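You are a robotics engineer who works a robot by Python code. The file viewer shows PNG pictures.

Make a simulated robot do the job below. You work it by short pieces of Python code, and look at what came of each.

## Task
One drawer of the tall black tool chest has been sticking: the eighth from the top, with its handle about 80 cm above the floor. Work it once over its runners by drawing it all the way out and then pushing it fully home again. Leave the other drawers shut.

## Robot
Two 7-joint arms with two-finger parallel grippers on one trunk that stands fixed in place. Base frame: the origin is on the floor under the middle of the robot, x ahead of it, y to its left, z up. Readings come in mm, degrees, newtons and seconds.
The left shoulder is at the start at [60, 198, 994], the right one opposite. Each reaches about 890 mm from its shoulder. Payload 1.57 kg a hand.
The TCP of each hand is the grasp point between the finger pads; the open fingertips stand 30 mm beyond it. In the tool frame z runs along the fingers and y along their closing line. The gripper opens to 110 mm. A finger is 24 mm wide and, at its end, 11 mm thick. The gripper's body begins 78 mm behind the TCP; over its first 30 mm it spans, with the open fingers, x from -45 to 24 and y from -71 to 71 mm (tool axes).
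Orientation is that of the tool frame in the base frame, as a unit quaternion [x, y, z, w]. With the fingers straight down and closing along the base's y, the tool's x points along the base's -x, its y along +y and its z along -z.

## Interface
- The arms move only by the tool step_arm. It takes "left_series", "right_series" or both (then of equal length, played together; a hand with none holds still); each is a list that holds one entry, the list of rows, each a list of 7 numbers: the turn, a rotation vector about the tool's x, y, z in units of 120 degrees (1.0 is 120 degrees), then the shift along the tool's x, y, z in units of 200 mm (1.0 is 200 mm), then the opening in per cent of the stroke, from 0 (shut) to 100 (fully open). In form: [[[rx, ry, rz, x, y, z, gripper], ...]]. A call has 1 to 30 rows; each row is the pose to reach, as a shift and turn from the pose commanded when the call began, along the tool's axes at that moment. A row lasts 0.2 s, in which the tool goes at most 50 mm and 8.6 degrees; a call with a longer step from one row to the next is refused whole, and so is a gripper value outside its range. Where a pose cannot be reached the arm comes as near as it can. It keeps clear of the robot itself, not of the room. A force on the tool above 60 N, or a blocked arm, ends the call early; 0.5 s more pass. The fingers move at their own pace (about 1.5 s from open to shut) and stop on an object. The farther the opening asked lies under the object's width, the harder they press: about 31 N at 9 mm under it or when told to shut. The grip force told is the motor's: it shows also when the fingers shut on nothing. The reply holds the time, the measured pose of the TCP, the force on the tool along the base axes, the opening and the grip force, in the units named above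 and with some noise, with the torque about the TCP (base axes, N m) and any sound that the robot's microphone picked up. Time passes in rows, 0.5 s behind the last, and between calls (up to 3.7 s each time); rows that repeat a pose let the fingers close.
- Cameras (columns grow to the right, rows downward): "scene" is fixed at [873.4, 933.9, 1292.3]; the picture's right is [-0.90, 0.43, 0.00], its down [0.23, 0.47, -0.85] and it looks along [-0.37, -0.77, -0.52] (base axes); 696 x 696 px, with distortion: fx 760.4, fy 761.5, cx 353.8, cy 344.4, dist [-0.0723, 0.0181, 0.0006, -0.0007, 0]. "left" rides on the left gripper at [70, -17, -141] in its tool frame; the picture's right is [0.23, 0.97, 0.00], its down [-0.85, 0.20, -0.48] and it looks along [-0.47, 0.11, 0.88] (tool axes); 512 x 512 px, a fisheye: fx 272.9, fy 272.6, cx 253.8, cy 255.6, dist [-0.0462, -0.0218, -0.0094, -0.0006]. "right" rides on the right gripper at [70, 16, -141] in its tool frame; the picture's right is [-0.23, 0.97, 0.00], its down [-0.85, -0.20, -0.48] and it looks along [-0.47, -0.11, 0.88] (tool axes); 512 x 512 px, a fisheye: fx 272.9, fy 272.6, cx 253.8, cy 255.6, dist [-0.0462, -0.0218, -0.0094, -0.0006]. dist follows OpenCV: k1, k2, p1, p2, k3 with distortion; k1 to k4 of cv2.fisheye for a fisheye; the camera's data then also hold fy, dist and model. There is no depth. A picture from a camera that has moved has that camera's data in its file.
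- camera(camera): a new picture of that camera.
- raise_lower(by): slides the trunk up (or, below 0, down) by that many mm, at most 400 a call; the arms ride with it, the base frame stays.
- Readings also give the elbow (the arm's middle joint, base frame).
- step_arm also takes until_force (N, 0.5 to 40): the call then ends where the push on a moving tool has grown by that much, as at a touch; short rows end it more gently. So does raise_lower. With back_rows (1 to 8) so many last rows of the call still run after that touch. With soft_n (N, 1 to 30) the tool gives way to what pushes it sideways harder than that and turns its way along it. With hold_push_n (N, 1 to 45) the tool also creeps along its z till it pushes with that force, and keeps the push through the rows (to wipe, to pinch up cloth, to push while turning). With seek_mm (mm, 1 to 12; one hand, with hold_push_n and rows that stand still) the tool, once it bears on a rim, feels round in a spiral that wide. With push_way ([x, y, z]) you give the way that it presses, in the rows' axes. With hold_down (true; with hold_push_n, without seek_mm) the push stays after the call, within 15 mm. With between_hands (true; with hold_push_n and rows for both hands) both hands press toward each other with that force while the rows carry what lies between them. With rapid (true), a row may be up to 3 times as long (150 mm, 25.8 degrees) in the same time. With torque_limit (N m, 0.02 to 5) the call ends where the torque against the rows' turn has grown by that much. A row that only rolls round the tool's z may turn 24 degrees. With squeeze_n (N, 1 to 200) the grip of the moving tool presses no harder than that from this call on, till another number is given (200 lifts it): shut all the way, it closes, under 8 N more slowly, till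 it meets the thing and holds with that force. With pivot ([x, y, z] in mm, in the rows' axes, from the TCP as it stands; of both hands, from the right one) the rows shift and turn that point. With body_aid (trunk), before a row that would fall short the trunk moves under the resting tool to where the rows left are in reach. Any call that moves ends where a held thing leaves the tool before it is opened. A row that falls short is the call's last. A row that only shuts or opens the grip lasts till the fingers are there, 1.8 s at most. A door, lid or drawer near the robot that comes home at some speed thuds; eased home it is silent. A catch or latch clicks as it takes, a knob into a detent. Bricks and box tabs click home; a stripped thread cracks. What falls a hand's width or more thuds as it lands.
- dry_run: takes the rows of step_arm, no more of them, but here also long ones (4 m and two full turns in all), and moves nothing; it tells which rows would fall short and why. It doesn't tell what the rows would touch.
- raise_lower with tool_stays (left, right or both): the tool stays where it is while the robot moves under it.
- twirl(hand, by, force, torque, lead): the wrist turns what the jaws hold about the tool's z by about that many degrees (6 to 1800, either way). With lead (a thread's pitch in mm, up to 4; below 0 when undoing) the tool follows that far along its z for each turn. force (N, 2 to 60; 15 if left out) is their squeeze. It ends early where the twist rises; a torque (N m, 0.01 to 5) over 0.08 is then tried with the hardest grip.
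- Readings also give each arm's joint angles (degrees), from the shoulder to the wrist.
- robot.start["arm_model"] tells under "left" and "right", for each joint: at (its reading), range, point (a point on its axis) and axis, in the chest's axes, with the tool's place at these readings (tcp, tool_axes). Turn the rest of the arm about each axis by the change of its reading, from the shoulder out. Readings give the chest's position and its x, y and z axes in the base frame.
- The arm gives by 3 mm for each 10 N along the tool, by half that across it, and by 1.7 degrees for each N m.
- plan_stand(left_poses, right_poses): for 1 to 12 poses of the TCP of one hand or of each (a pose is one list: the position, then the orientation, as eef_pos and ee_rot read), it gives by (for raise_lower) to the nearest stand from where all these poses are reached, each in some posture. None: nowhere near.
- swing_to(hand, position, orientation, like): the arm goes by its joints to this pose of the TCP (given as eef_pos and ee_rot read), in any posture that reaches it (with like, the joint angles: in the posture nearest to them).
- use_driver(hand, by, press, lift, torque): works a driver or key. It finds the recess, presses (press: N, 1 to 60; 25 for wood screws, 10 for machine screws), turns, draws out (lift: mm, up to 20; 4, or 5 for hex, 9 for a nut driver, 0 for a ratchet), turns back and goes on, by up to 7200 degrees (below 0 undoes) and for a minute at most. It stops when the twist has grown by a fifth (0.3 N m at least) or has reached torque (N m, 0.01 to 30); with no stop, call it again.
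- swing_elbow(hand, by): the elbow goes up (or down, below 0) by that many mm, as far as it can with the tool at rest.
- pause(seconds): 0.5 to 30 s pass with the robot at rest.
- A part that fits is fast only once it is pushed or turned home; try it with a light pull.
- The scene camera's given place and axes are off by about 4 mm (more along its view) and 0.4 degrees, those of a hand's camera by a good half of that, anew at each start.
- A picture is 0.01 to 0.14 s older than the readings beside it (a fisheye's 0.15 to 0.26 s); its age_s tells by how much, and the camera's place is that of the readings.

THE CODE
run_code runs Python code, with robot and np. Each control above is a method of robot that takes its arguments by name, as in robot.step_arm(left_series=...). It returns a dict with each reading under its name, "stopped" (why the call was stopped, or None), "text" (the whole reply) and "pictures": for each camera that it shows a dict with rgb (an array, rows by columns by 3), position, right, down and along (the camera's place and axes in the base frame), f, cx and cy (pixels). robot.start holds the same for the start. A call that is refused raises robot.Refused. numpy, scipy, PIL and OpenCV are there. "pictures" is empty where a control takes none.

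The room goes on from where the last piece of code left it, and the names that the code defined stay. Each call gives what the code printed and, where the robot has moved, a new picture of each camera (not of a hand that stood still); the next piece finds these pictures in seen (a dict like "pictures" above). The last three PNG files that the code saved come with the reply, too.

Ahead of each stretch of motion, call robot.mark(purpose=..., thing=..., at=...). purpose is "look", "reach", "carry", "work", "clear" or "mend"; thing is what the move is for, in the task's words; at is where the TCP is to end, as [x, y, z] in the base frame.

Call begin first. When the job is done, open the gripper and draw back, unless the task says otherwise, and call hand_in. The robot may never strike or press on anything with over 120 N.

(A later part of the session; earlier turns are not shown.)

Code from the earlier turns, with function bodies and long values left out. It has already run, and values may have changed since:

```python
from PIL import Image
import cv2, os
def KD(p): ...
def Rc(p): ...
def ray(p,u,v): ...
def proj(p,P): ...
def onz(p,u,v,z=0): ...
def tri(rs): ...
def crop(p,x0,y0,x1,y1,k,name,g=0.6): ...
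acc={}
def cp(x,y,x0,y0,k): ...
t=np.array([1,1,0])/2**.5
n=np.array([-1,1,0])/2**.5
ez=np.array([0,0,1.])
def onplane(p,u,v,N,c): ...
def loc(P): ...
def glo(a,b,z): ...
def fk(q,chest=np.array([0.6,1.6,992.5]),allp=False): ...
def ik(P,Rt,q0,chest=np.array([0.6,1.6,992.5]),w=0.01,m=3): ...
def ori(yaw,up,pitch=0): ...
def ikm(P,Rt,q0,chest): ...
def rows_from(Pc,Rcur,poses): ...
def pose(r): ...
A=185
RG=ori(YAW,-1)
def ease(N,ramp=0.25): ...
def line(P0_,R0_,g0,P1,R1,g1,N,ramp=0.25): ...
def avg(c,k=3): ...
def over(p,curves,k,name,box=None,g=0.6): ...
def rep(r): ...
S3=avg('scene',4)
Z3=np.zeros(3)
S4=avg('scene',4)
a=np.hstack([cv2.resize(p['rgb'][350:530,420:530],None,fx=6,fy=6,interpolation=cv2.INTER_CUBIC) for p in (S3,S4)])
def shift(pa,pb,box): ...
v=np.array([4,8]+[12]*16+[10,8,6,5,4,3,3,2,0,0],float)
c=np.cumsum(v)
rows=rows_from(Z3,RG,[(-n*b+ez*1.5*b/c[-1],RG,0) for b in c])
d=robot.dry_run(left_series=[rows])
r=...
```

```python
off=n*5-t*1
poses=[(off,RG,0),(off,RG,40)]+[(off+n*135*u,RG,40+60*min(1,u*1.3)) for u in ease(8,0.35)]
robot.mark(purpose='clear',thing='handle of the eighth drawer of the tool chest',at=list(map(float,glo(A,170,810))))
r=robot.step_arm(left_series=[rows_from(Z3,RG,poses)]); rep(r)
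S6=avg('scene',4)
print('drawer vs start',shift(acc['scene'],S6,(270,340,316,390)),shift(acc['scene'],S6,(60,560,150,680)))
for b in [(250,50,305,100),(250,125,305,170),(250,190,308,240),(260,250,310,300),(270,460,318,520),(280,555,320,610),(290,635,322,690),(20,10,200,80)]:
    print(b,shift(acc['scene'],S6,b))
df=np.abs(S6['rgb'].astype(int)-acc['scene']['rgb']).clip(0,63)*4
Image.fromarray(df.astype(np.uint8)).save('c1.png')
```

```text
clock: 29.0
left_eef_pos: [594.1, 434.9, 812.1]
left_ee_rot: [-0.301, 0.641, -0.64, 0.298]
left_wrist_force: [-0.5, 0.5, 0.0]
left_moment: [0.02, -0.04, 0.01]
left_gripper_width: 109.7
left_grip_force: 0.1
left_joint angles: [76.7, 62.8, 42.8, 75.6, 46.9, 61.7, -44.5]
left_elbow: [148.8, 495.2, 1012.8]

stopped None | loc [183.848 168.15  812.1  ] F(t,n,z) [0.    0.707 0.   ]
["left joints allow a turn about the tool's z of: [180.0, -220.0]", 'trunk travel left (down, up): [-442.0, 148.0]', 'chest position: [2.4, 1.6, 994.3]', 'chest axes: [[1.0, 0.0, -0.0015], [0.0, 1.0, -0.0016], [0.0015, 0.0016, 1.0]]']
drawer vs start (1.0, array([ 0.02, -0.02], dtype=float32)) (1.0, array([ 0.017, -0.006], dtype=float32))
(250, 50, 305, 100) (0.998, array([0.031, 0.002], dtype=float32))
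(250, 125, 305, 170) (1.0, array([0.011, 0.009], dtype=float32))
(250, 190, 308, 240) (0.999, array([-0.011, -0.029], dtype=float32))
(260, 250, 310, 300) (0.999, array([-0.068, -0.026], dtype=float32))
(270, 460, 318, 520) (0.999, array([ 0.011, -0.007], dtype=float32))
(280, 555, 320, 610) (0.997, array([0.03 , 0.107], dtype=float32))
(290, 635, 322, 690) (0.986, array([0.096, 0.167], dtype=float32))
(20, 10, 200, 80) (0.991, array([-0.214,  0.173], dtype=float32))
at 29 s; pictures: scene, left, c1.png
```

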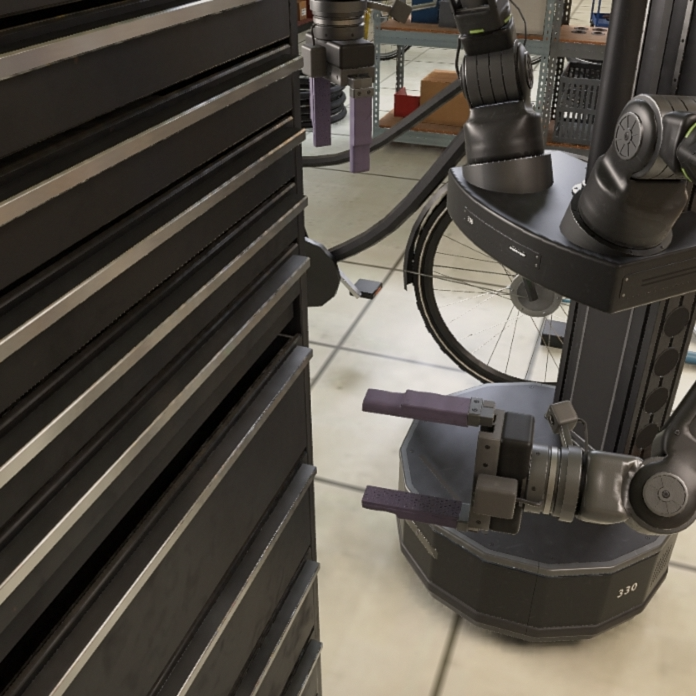

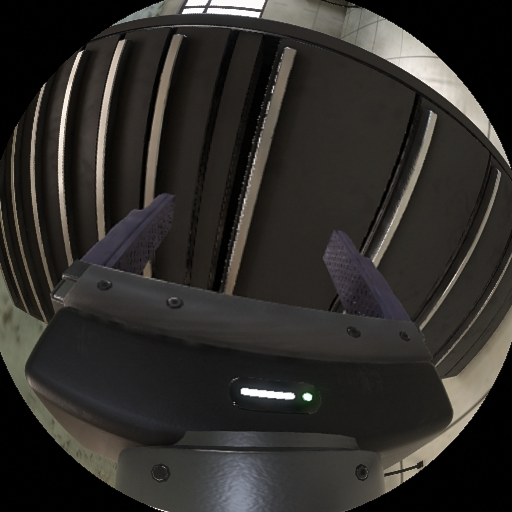

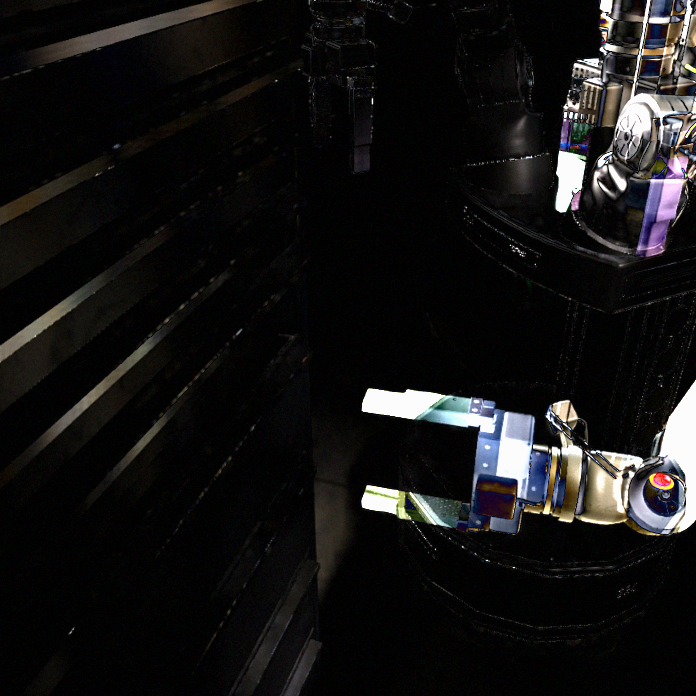

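Request:
hand_in()

```text
Handed in.
```

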